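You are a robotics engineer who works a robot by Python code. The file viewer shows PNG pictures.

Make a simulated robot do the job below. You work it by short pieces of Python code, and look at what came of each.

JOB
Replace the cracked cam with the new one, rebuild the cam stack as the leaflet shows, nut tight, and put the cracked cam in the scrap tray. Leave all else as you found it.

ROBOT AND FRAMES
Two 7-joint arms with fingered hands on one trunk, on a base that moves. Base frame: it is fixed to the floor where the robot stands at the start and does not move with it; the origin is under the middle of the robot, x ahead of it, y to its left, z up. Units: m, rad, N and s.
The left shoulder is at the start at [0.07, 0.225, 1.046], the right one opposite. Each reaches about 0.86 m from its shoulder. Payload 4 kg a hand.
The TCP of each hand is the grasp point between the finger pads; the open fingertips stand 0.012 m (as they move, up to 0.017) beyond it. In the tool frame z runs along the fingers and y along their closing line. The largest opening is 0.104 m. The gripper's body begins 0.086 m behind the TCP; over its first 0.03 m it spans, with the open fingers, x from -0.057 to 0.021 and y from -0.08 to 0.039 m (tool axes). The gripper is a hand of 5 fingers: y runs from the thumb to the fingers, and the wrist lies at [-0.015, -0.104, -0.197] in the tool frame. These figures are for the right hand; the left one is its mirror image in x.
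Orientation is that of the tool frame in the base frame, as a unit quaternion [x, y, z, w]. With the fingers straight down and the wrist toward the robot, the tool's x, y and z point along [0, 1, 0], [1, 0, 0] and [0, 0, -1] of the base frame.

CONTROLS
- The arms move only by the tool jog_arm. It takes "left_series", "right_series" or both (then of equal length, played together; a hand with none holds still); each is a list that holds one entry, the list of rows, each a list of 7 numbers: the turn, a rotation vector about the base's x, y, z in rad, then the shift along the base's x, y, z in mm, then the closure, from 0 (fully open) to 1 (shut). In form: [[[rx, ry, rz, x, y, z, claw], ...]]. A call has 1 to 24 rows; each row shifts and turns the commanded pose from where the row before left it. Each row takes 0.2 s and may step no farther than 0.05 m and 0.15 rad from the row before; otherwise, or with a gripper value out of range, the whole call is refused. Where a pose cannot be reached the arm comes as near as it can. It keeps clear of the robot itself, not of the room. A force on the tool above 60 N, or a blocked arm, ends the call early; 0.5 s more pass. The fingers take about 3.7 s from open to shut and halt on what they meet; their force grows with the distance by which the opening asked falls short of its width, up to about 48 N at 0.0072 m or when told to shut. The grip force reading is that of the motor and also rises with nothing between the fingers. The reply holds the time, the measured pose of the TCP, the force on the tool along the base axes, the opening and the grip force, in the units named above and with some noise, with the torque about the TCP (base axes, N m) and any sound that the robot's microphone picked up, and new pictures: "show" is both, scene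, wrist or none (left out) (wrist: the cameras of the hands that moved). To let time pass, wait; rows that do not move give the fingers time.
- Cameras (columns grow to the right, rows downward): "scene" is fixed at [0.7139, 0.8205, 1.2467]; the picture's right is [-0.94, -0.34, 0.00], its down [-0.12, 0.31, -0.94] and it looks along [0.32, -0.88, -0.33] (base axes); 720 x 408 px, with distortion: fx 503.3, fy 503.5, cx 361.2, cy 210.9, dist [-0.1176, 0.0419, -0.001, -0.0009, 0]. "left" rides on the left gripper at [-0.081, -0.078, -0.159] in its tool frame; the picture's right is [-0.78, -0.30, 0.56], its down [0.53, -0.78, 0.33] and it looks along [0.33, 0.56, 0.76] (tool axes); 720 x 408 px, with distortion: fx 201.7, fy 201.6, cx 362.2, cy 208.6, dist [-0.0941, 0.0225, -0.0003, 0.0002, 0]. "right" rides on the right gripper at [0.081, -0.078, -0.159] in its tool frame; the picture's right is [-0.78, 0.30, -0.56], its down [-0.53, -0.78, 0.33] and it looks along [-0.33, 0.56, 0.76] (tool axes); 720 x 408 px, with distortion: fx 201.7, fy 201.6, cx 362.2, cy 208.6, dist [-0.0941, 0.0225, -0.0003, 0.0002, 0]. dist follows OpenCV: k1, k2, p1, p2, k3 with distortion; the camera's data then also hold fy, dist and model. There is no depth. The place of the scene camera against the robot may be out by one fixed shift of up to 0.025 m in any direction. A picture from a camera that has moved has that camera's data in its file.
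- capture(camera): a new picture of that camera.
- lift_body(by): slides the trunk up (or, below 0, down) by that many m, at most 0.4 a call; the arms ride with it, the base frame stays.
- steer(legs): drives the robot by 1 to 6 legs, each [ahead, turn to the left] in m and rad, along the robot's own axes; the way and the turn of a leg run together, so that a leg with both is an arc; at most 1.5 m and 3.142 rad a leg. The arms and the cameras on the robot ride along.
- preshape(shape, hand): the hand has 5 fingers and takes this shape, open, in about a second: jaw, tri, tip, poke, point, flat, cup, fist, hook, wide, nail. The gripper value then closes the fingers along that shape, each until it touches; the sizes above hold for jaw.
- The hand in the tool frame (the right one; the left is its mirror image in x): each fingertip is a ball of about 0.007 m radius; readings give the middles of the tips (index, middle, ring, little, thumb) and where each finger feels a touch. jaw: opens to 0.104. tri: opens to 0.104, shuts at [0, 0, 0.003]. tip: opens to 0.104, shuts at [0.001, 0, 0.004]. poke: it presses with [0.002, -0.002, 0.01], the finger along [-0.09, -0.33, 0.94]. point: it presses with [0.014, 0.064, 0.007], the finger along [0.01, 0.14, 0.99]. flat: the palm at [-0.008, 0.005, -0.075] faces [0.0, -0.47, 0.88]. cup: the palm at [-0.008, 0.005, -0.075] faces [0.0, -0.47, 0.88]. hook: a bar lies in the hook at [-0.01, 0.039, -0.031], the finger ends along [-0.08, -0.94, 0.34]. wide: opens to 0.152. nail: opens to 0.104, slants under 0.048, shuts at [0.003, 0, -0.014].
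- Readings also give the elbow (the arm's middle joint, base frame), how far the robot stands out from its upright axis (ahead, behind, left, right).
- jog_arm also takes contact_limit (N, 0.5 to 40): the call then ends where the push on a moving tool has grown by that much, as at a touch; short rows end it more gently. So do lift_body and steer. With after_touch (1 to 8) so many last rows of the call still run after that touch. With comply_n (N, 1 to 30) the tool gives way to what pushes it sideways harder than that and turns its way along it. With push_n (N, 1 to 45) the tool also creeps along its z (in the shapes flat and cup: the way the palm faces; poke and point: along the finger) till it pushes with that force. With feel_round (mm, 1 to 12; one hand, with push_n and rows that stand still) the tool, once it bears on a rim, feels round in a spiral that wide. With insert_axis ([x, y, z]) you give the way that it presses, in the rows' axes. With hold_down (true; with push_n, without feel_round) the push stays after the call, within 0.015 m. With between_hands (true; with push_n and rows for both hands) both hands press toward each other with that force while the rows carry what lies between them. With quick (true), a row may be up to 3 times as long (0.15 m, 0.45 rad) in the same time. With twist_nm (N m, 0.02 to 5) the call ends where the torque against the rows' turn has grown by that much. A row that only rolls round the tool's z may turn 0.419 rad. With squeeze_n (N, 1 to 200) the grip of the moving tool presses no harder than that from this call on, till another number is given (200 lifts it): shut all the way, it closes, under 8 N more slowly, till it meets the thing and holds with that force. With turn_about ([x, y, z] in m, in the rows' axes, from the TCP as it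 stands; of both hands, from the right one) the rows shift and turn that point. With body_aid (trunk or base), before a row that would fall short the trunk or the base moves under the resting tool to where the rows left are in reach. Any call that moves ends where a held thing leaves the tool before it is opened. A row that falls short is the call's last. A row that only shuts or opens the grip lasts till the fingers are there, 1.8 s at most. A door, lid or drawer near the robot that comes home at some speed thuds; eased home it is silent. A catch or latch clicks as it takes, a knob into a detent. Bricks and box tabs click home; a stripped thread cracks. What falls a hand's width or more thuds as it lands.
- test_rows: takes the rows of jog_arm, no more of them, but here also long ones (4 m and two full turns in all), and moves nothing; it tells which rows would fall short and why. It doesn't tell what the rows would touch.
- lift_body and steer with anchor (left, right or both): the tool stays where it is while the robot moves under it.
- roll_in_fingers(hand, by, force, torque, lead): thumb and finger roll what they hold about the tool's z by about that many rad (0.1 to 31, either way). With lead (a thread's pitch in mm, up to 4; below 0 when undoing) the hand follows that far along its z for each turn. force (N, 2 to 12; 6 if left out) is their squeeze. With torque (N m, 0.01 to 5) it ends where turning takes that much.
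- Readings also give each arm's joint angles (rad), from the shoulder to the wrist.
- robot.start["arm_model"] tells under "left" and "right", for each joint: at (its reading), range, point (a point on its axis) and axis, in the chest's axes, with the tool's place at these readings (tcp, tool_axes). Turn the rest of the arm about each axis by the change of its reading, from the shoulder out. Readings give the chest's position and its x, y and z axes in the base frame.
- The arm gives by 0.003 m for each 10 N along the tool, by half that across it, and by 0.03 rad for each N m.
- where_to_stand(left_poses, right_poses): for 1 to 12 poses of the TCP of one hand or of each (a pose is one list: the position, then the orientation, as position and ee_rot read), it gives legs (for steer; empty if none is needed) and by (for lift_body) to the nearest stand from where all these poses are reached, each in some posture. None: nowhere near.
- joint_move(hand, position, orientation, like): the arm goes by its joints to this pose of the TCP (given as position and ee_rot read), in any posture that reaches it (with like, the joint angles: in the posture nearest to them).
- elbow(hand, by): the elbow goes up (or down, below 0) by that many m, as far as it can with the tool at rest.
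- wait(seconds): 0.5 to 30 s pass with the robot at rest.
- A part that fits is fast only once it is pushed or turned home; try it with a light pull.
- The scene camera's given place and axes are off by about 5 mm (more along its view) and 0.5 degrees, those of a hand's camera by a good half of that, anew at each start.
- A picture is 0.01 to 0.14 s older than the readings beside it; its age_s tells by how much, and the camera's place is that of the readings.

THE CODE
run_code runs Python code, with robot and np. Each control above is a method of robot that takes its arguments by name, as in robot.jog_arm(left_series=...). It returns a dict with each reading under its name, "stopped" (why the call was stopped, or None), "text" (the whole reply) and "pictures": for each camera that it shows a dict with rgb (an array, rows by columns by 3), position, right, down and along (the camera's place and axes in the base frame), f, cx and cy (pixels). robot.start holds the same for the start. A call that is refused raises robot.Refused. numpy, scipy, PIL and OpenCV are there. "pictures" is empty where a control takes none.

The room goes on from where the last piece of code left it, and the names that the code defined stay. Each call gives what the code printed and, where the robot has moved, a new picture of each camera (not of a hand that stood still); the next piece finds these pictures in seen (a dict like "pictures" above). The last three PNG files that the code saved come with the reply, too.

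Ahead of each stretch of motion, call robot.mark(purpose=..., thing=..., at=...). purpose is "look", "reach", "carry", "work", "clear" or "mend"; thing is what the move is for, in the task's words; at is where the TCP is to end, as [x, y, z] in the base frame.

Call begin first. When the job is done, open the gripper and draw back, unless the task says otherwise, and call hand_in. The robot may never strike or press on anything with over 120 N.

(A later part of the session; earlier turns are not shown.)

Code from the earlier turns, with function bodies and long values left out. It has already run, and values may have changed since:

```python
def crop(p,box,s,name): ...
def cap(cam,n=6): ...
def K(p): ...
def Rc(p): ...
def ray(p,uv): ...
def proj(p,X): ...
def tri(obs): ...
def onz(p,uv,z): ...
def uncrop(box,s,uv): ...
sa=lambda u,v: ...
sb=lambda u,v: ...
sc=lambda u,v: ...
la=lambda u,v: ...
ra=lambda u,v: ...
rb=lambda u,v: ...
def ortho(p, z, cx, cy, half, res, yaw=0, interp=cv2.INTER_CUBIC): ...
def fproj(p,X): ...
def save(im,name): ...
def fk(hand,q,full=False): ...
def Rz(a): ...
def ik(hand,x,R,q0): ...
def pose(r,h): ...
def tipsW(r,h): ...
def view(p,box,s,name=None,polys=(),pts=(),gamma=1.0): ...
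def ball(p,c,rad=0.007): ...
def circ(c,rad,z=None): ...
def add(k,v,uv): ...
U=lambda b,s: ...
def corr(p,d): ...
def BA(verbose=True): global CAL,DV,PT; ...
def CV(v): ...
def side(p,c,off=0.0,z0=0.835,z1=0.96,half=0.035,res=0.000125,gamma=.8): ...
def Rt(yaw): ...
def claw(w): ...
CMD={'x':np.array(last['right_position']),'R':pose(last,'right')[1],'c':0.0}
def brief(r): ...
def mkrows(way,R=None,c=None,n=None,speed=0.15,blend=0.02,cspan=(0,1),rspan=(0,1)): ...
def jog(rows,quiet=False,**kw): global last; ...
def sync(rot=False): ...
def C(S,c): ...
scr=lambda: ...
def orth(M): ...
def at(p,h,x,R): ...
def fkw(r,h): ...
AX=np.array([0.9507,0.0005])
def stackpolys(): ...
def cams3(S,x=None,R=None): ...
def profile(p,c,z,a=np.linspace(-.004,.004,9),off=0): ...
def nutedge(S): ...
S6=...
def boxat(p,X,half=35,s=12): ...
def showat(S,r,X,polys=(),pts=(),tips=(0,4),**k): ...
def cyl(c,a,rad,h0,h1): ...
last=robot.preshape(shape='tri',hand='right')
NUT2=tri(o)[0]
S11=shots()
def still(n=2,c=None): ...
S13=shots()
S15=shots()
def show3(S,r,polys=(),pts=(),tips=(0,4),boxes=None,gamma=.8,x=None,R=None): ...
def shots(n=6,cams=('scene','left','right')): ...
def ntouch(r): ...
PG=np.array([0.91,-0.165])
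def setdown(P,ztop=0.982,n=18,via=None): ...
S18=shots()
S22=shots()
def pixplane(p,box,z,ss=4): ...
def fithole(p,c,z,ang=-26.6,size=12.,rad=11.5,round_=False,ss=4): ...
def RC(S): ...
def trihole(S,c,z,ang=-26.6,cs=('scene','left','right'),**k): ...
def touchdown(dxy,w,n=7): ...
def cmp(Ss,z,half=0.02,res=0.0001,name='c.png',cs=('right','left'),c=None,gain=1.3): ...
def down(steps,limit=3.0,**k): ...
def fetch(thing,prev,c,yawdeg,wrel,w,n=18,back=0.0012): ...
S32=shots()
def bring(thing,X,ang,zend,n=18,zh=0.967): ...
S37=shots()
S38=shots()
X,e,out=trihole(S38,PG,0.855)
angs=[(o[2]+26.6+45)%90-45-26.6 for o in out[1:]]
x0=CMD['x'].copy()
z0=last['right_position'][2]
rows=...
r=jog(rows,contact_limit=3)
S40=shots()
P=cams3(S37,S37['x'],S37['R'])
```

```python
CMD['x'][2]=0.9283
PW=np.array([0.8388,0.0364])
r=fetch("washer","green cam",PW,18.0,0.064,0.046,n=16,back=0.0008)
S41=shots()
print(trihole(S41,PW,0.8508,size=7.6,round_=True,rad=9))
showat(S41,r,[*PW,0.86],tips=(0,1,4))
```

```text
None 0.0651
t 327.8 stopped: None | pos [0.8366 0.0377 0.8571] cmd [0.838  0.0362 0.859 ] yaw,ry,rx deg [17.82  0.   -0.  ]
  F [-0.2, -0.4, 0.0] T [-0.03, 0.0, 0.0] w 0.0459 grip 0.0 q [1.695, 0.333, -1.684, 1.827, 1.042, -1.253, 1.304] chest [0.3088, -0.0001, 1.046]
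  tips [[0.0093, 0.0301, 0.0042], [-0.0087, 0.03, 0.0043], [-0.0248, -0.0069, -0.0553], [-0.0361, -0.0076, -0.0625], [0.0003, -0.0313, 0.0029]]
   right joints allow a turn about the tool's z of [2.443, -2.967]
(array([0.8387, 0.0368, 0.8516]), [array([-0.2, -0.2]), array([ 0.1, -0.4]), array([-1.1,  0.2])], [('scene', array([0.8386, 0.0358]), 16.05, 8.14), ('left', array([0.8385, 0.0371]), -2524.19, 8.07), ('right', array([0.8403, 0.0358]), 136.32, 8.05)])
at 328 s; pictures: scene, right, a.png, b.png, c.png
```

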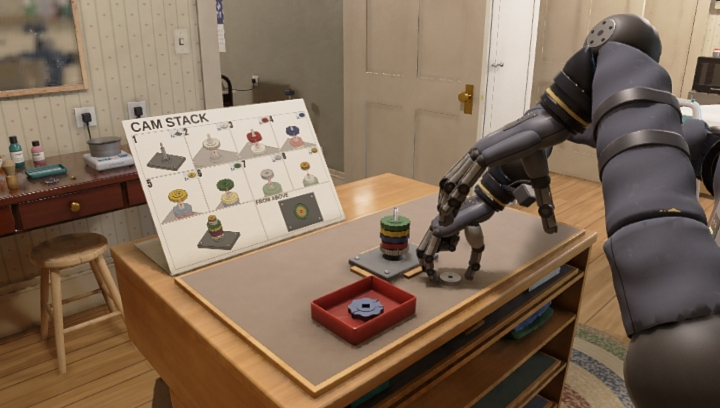

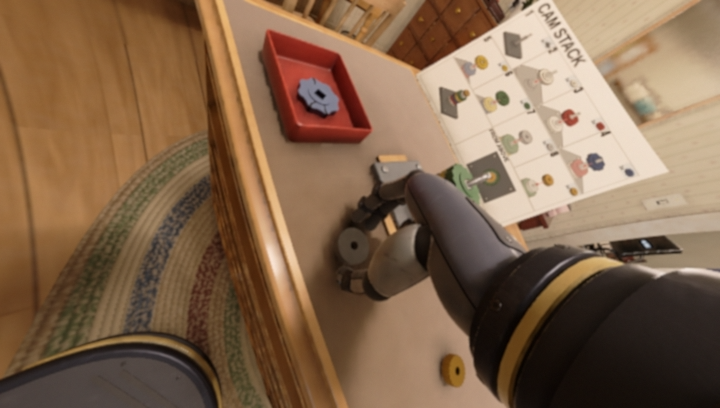

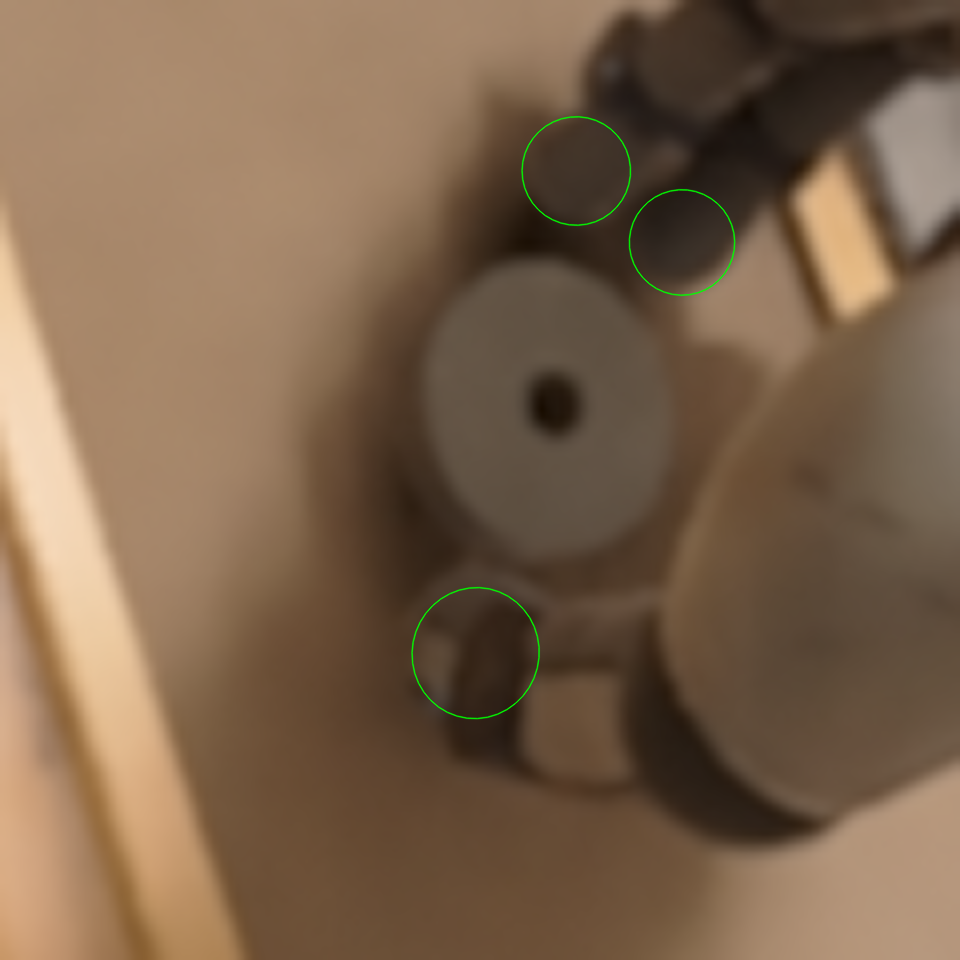

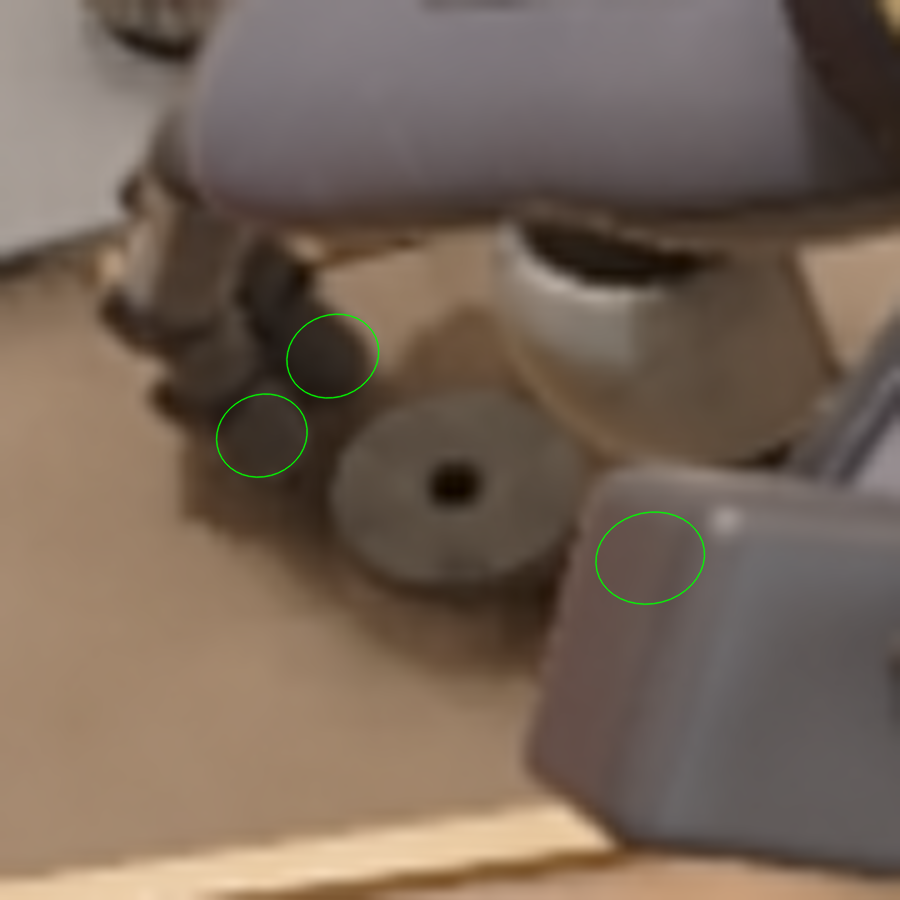

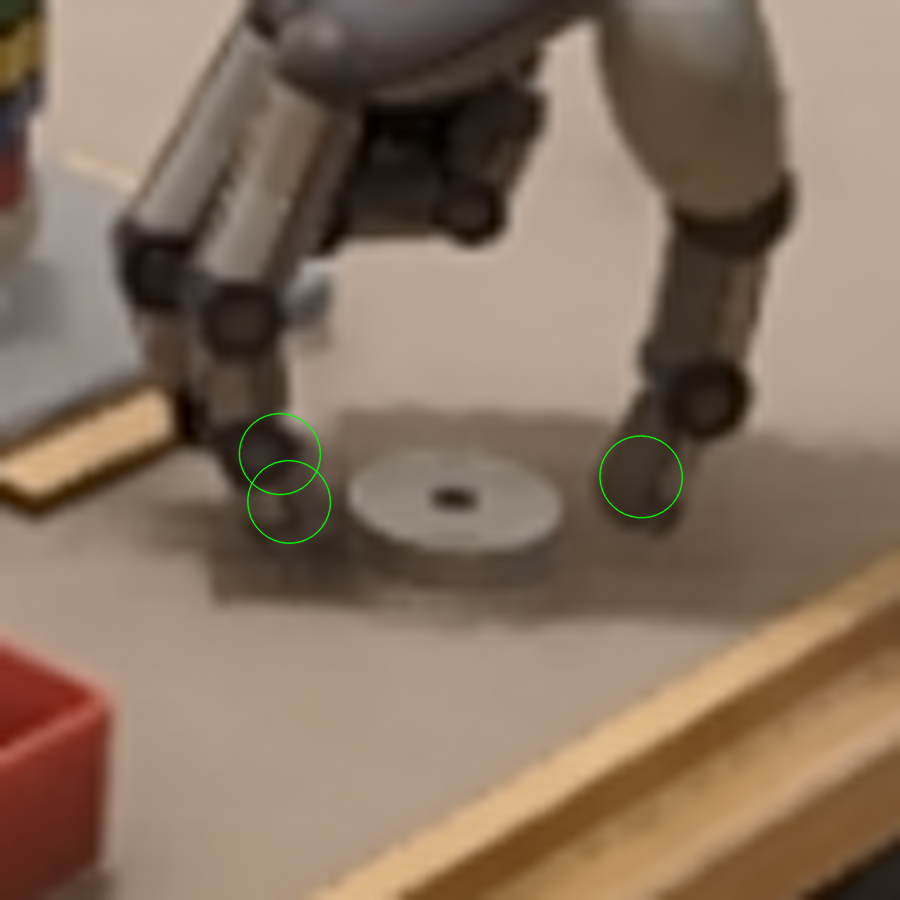

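```python
CMD['x'][2]-=0.0012
x0=CMD['x'].copy();z0=last['right_position'][2]
r=jog([[0,0,0,0.3,0,-1.0,claw(0.040)]]+[[0,0,0,0,0,-1.1,claw(0.040)]]*8,contact_limit=4.0)
CMD['x']=np.array([x0[0]+0.0003,x0[1],x0[2]+r['right_position'][2]-z0])
r=jog([[0,0,0,0,0,-0.4,1.0]]+still(5,1.0),squeeze_n=7)
S42=shots();X,e,out=trihole(S42,PW,0.8512,size=7.6,round_=True,rad=9);print(X,out)
showat(S42,r,[*PW,0.86],tips=())
```

```text
t 329.7 stopped: stopped in row 7 (right hand): the force on the tool changed by as much as was asked; the commanded pose now lies on the row's line, as far along as the tool got | pos [0.8369 0.0378 0.8538] cmd [0.8383 0.0362 0.848 ] yaw,ry,rx deg [17.82 -0.16  0.03]
  F [0.6, -0.3, 0.7] T [0.04, -0.04, 0.01] w 0.0398 grip 0.0 q [1.688, 0.333, -1.686, 1.826, 1.033, -1.25, 1.306] chest [0.3092, -0.0002, 1.046]
  tips [[0.0094, 0.027, 0.0047], [-0.0096, 0.027, 0.0044], [-0.0248, -0.0069, -0.0553], [-0.0371, -0.008, -0.06], [-0.0003, -0.0291, 0.0023]]
   right_touch [[0.0132, 0.0278, 0.0116], None, None, None, [0.0039, -0.0312, 0.0122]]
   right joints allow a turn about the tool's z of [2.443, -2.967]
   stopped in row 7 (right hand) the force on the tool changed by as much as was asked; the commanded pose now lies on the row's line, as far along as the tool got
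t 331.7 stopped: None | pos [0.837  0.0377 0.8538] cmd [0.8383 0.0362 0.8541] yaw,ry,rx deg [17.82  0.   -0.  ]
  F [-0.8, -0.8, 1.0] T [0.03, 0.0, -0.01] w 0.0285 grip 6.9 q [1.688, 0.333, -1.686, 1.826, 1.035, -1.25, 1.306] chest [0.3094, -0.0003, 1.046]
  tips [[0.0101, 0.0197, 0.0043], [-0.0093, 0.0209, 0.0033], [-0.025, -0.0069, -0.065], [-0.0374, -0.0068, -0.0693], [-0.0004, -0.0229, 0.0034]]
   right_mean force [-0.18, -0.03, 0.68]
   right_touch [[0.0077, 0.016, 0.005], [-0.0066, 0.0162, 0.0044], None, None, [-0.0008, -0.0183, 0.0036]]
   right joints allow a turn about the tool's z of [2.443, -2.967]
[0.8388 0.0365 0.8513] [('scene', array([0.8389, 0.0363]), -196.97, 7.26), ('left', array([0.8384, 0.037 ]), 262.97, 7.83), ('right', array([0.8394, 0.0359]), -6662.41, 7.97)]
at 332 s; pictures: scene, right, a.png, b.png, c.png
```

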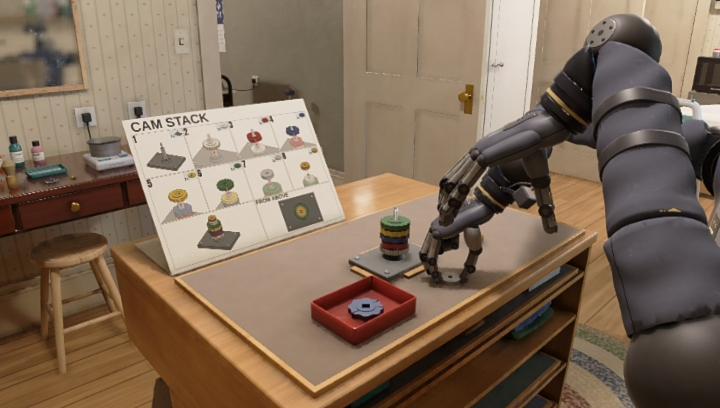

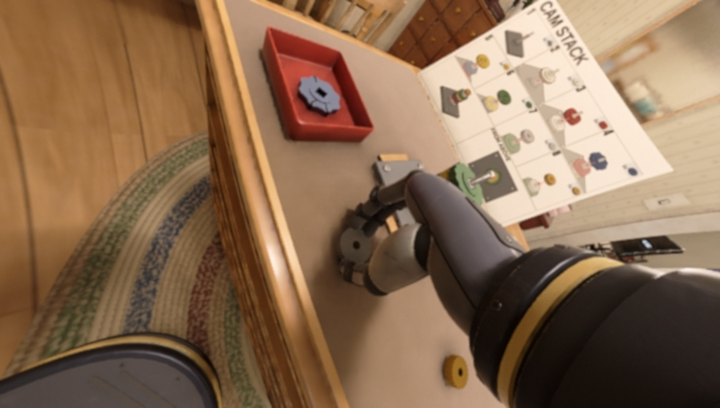

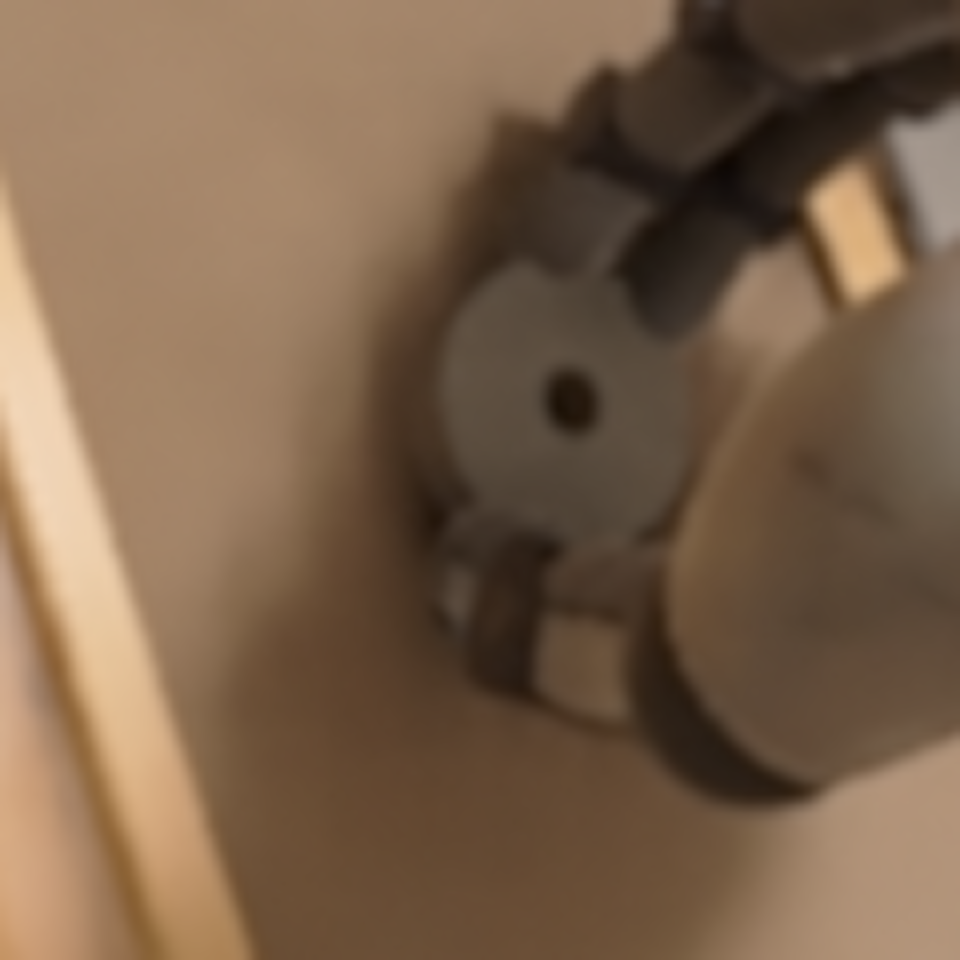

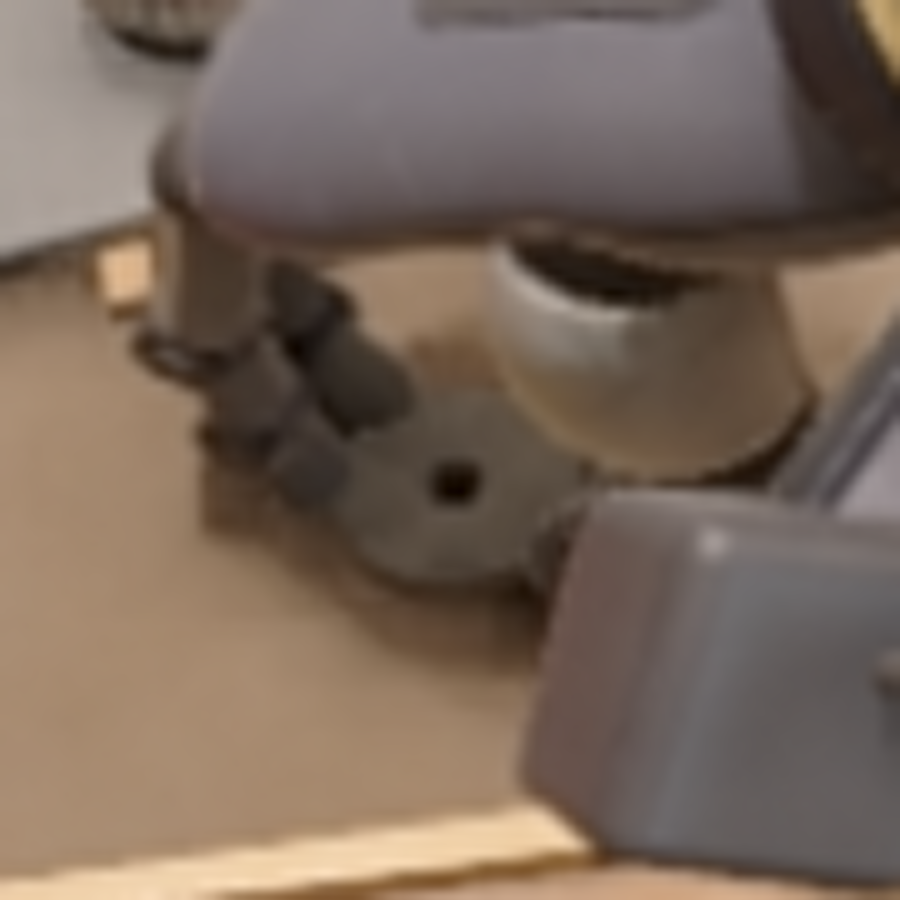

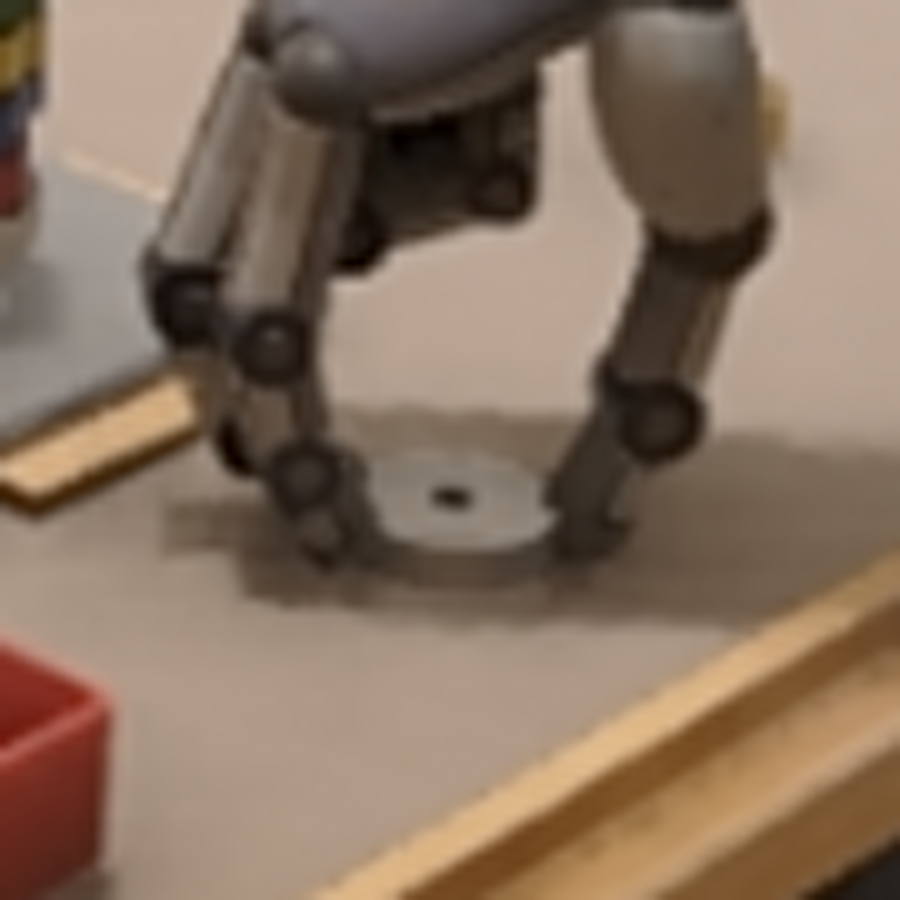

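```python
robot.mark(purpose="carry",thing="washer",at=[*AX,0.939])
r=jog([[0,0,0,0,0,s,1.0] for s in [0.5,1,1,1.5,1.5,2,2,2]])
S43=shots()
def holepx(S,z,size=7.8):
    p=RC(S);h=fithole(p,S['x'],S['x'][2]+z,size=size,round_=True,rad=9);return fproj(p,np.array([*h[0],S['x'][2]+z])),h[2]
print(holepx(S42,-0.003),holepx(S43,-0.003))
X,e,out=trihole(S43,PW,0.8512+0.0115,size=7.6,round_=True,rad=9);print(X,out)
showat(S43,r,[*PW,0.86],tips=())
```

```text
t 333.6 stopped: None | pos [0.8376 0.0365 0.8643] cmd [0.8383 0.0362 0.8656] yaw,ry,rx deg [17.82  0.   -0.  ]
  F [-0.2, -0.1, -0.5] T [0.0, 0.0, -0.03] w 0.028 grip 6.7 q [1.702, 0.333, -1.67, 1.824, 1.056, -1.262, 1.293] chest [0.3095, -0.0002, 1.046]
  tips [[0.0101, 0.0197, 0.0043], [-0.0093, 0.0209, 0.0033], [-0.0258, -0.0049, -0.0664], [-0.0364, -0.0052, -0.0714], [-0.0004, -0.0229, 0.0034]]
   right_touch [[0.0073, 0.0152, 0.004], [-0.0072, 0.0163, 0.0034], None, None, [-0.002, -0.0172, 0.0032]]
   right joints allow a turn about the tool's z of [2.443, -2.793]
(array([355.9589, 244.7813]), np.float64(7.98)) (array([355.8544, 244.7257]), np.float64(8.13))
[0.8392 0.0362 0.8609] [('scene', array([0.8383, 0.0403]), -2027386135441.81, 8.13), ('left', array([0.8376, 0.0373]), -2763.07, 8.0), ('right', array([0.8393, 0.0361]), -2017.67, 8.13)]
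at 334 s; pictures: scene, right, a.png, b.png, c.png
```

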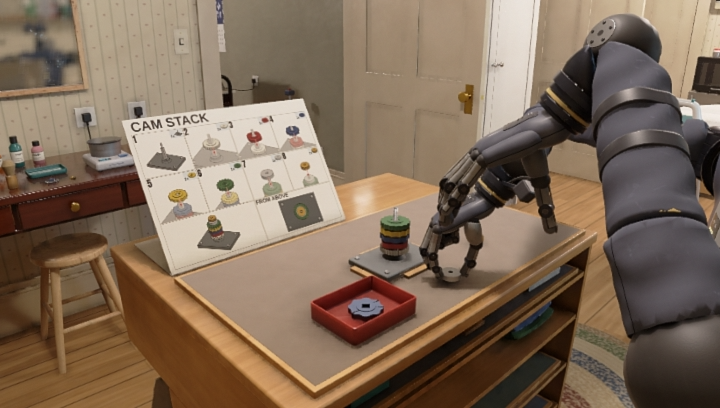

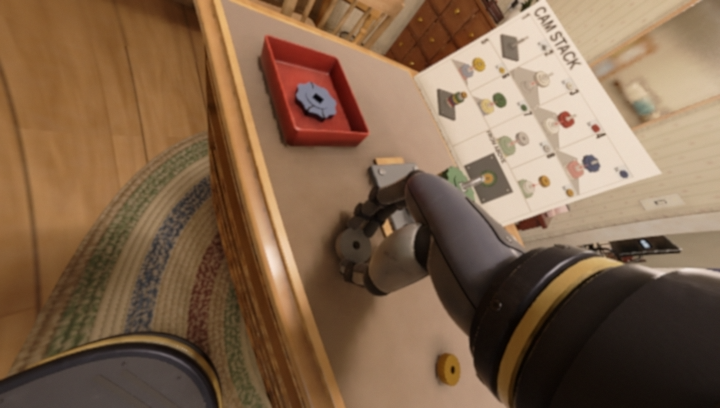

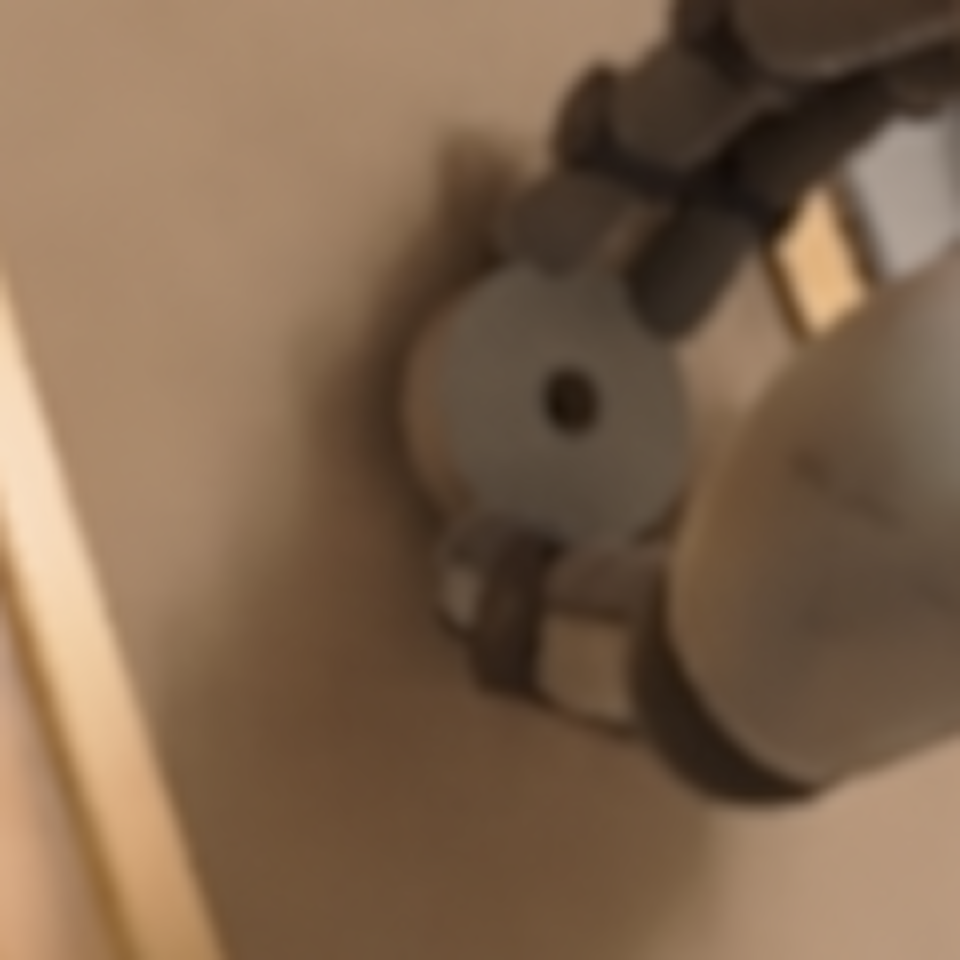

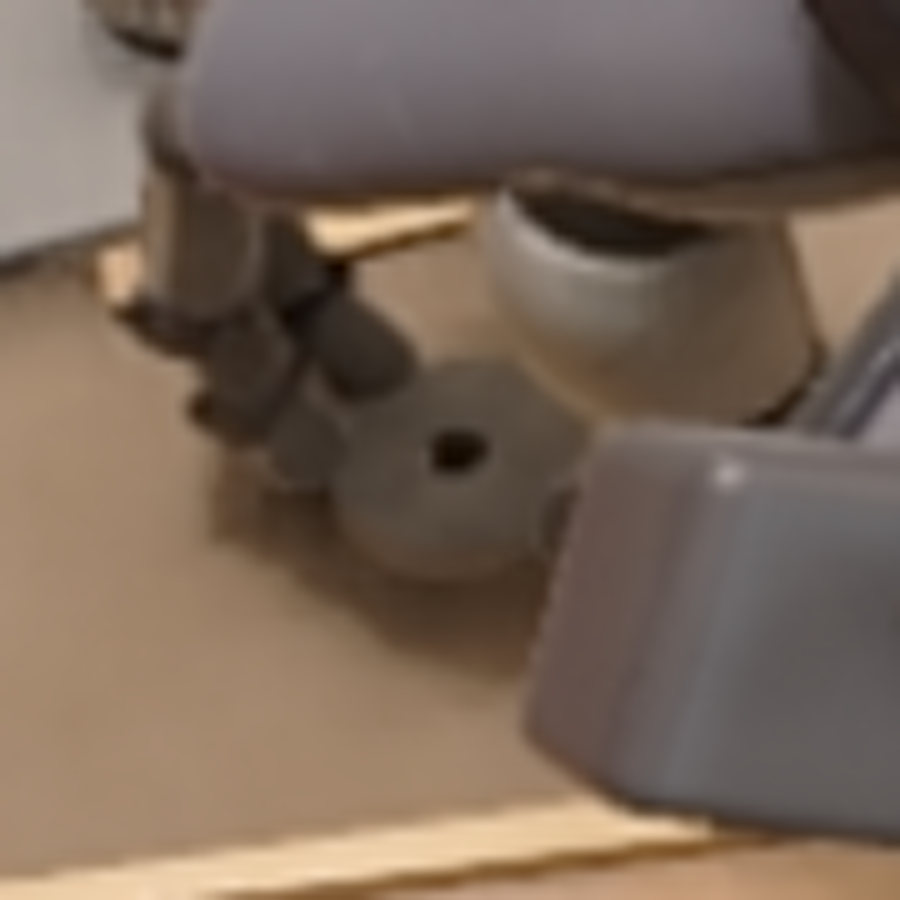

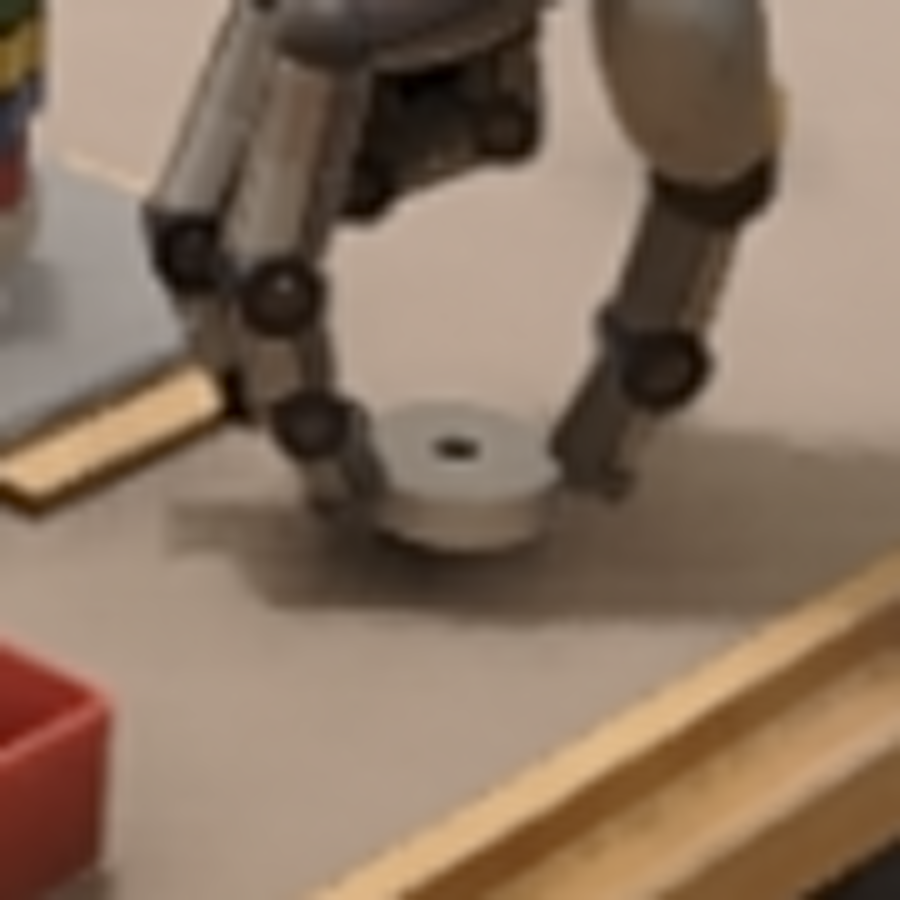

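```python
t=AX-[0.0006,0.0002];x0=CMD['x'].copy();d=x0[:2]-t;d/=np.linalg.norm(d)
r=jog(mkrows([x0+[0,0,0.06],[*(t+0.08*d),0.984],[*t,0.984],[*t,0.9675]],None,1.0,n=17,blend=0.03)+still(1))
S44=shots(10);print(holepx(S44,-0.003))
X,e,out=trihole(S44,AX,0.963,size=7.6,round_=True,rad=9);print(X,e,out)
show3(S44,r,[circ([*AX,0.963],0.018)],scr(),tips=())
```

```text
t 337.2 stopped: None | pos [0.9486 0.0015 0.9662] cmd [0.9501 0.0003 0.9675] yaw,ry,rx deg [17.82  0.   -0.  ]
  F [-0.3, 0.0, -1.1] T [0.0, -0.01, -0.03] w 0.0278 grip 7.4 q [1.796, 0.304, -1.543, 1.367, 1.307, -1.243, 0.812] chest [0.3096, -0.0002, 1.046]
  tips [[0.0101, 0.0197, 0.0043], [-0.0093, 0.0209, 0.0033], [-0.0253, -0.004, -0.0647], [-0.0364, -0.0052, -0.0714], [-0.0004, -0.0229, 0.0034]]
   right_touch [[0.006, 0.015, 0.0032], [-0.0076, 0.0164, 0.0045], None, None, [-0.0008, -0.0173, 0.0034]]
   right joints allow a turn about the tool's z of [1.571, -1.396]
(array([355.9133, 244.6611]), np.float64(8.22))
[0.9505 0.0008 0.9646] [array([-0.2,  0.1]), array([ 0.2, -0.6]), array([-0.8,  0.1])] [('scene', array([ 0.9515, -0.0041]), -170.75, 7.07), ('left', array([0.9516, 0.0006]), 164.69, 8.22), ('right', array([ 0.9522, -0.0003]), -908.92, 8.29)]
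at 337 s; pictures: scene, right, a.png, b.png, c.png
```

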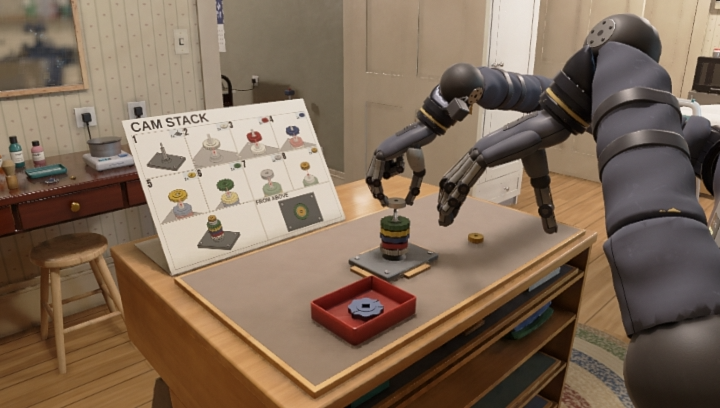

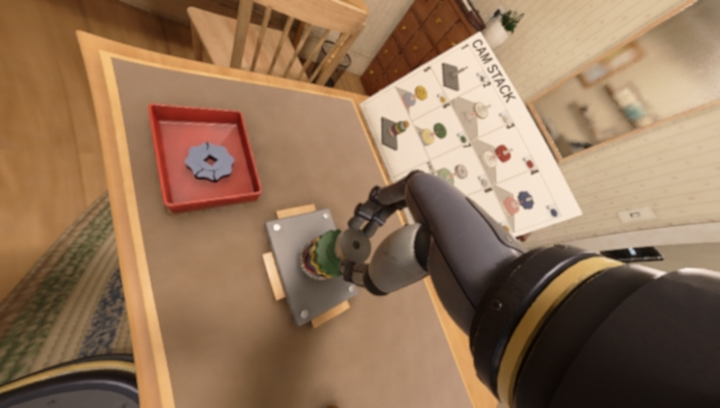

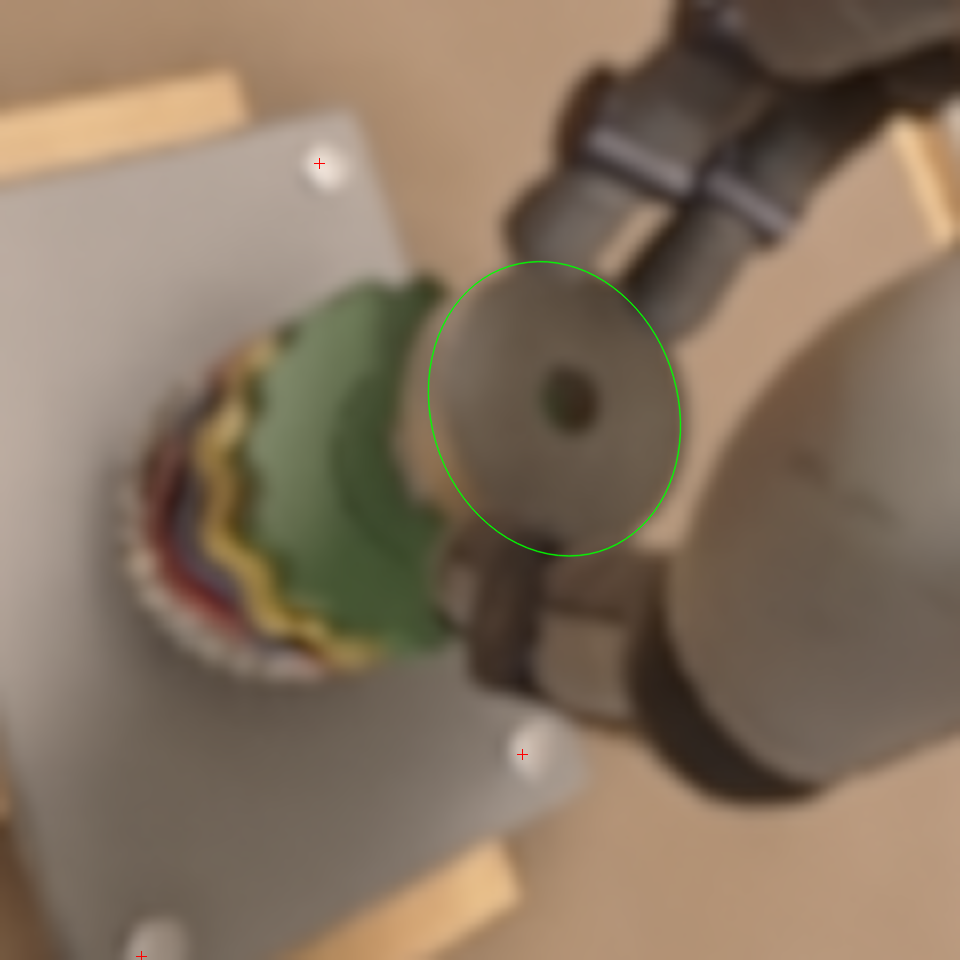

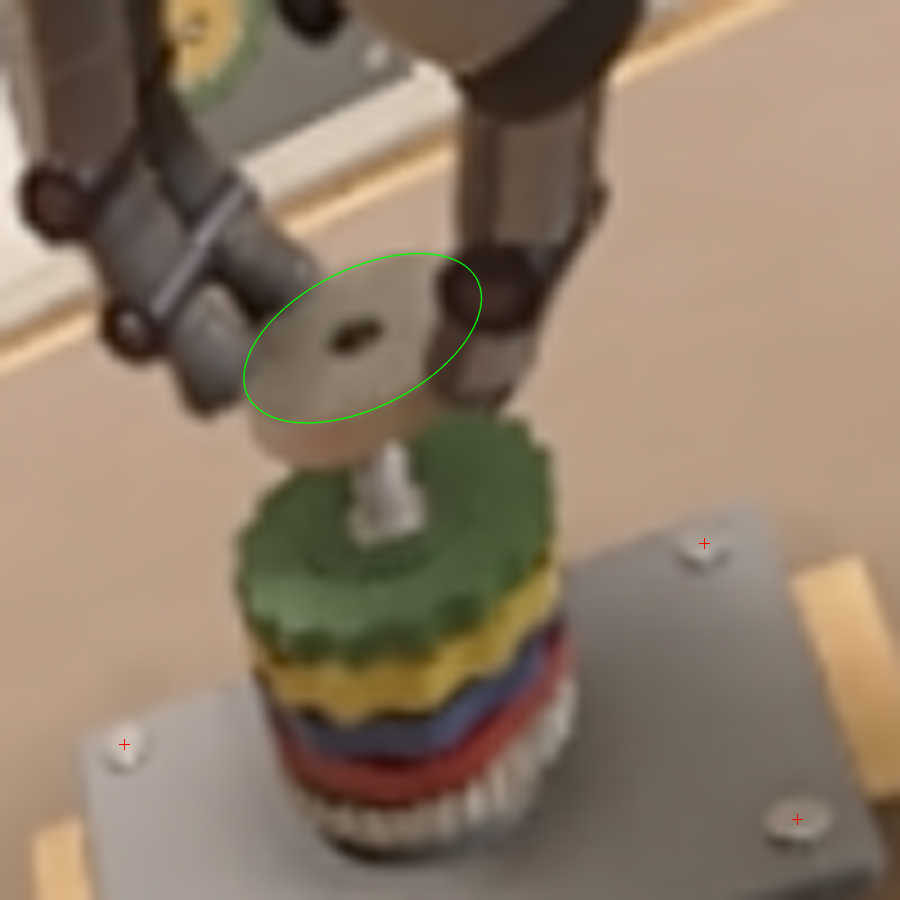

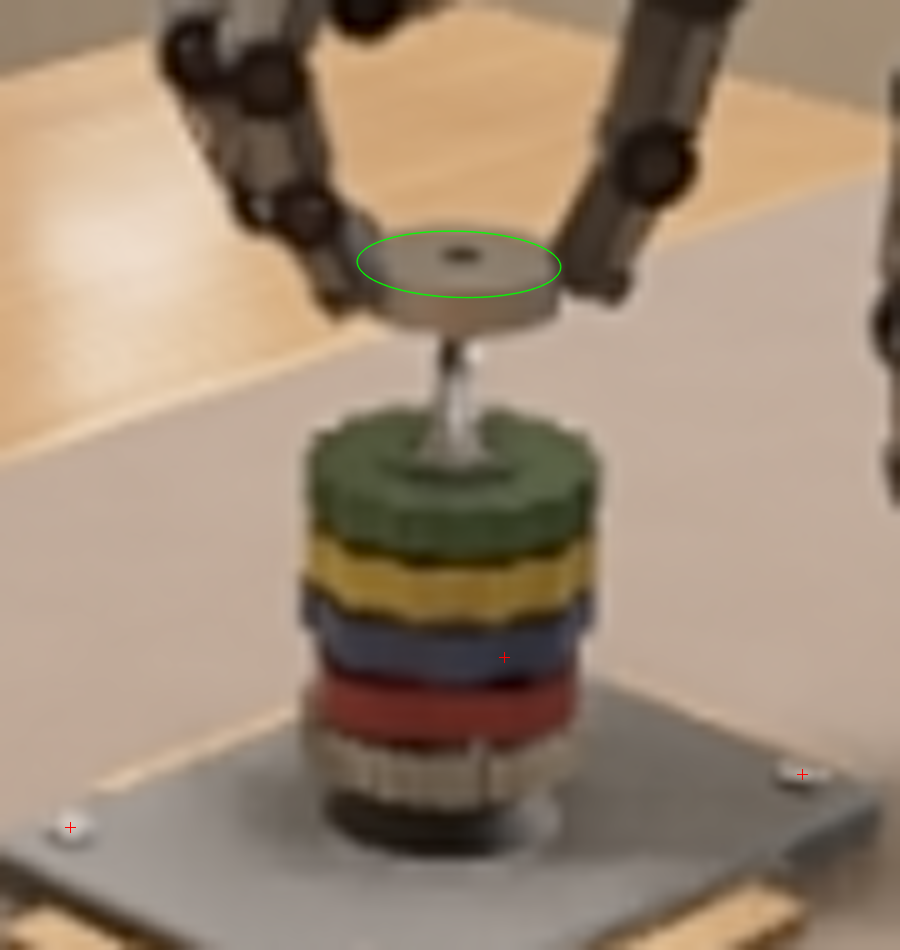

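```python
def lat(S,z,size=7.8,rad=9):
    P=cams3(S);A=[];b=[];o=[]
    for n in ['scene','left']:
        h=fithole(P[n],AX,z,size=size,round_=True,rad=rad);d=np.array(P[n]['position'][:2])-AX;d/=np.linalg.norm(d);t=np.array([d[1],-d[0]])
        A.append(t);b.append((h[0]-AX)@t*1000);o.append((P[n],fproj(P[n],np.array([*h[0],z]))))
    return np.round(b,2),np.linalg.solve(A,b).round(2),tri(o)[0]
print('washer on stud',lat(S13,0.955));print('nut on stud',lat(S6,0.959));print('now',lat(S44,0.9645))
save(np.vstack([np.hstack([side(cams3(S)[c],AX,0,0.925,0.98,0.025,0.0001) for S in [S13,S44,S40]]) for c in ['scene','left']]),'a.png')
```

```text
washer on stud (array([0.66, 0.97]), array([0.44, 0.87]), array([0.9511, 0.0014, 0.9551]))
nut on stud (array([0.  , 0.87]), array([-0.34,  1.19]), array([0.9512, 0.0009, 0.9594]))
now (array([-0.47,  0.57]), array([-0.81,  1.12]), array([0.9497, 0.0018, 0.9649]))
at 337 s; pictures: a.png
```

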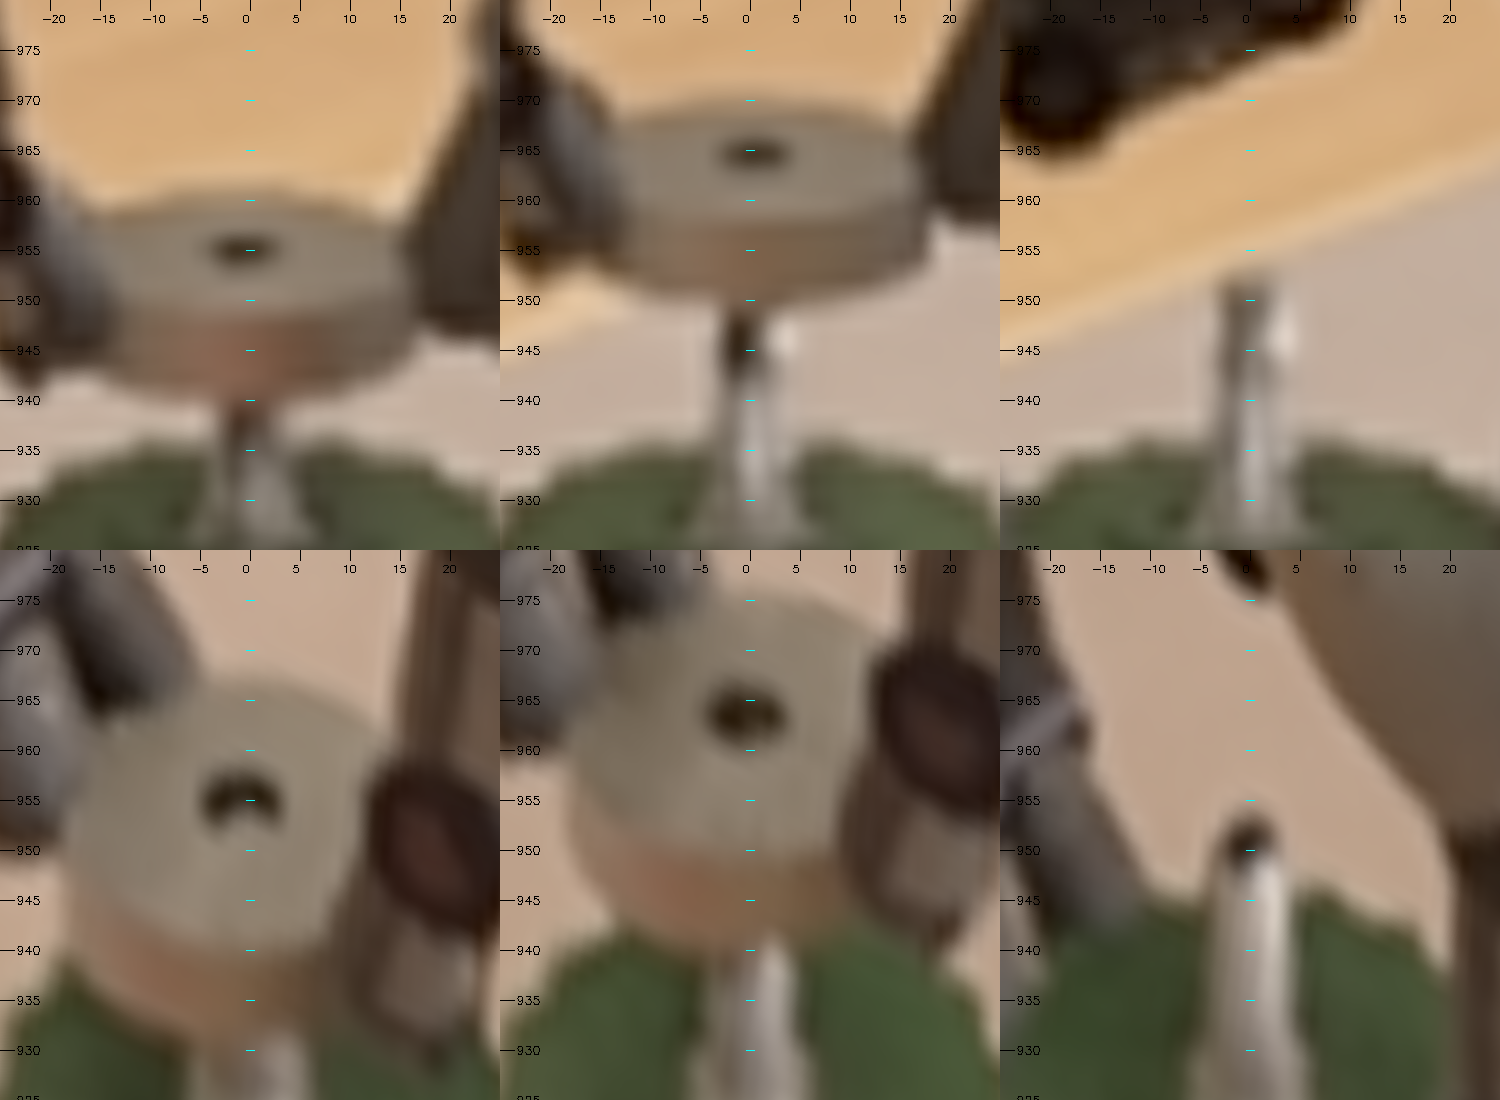

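```python
x0=CMD['x'].copy();z0=last['right_position'][2]
rows=[[0,0,0,0.5,-0.3,-2,1.0]]+[[0,0,0,0,0,-s,1.0] for s in [2,2,2,2,2,3,3,3,3,2,1.5,1.5,1.5,1.5,1.5]]
r=jog(rows,contact_limit=3)
CMD['x']=np.array([x0[0]+0.0005,x0[1]-0.0003,x0[2]+r['right_position'][2]-z0]);print(CMD['x'])
S45=shots()
show3(S45,r,[],[],tips=())
save(np.hstack([side(cams3(S)['scene'],AX,0,0.88,0.96,0.035,0.000125) for S in [S11,S45]]),'b.png')
```

```text
t 340.7 stopped: stopped in row 15 (right hand): the force on the tool changed by as much as was asked; the commanded pose now lies on the row's line, as far along as the tool got | pos [0.9508 0.0003 0.94  ] cmd [ 0.9506 -0.      0.934 ] yaw,ry,rx deg [17.82  0.   -0.  ]
  F [0.4, 0.1, 1.1] T [0.0, -0.01, 0.01] w 0.0275 grip 6.7 q [1.751, 0.314, -1.559, 1.389, 1.262, -1.21, 0.836] chest [0.3093, -0.0003, 1.046]
  tips [[0.0101, 0.0197, 0.0043], [-0.0093, 0.0209, 0.0033], [-0.0253, -0.004, -0.0647], [-0.0364, -0.0052, -0.0714], [-0.0004, -0.0229, 0.0034]]
   right_touch [[0.0058, 0.0143, 0.0041], [-0.0069, 0.0159, 0.0039], None, None, [-0.0012, -0.0174, 0.0026]]
   right joints allow a turn about the tool's z of [1.571, -1.571]
   stopped in row 15 (right hand) the force on the tool changed by as much as was asked; the commanded pose now lies on the row's line, as far along as the tool got
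[ 0.9506 -0.      0.9413]
at 341 s; pictures: scene, right, a.png, c.png, b.png
```

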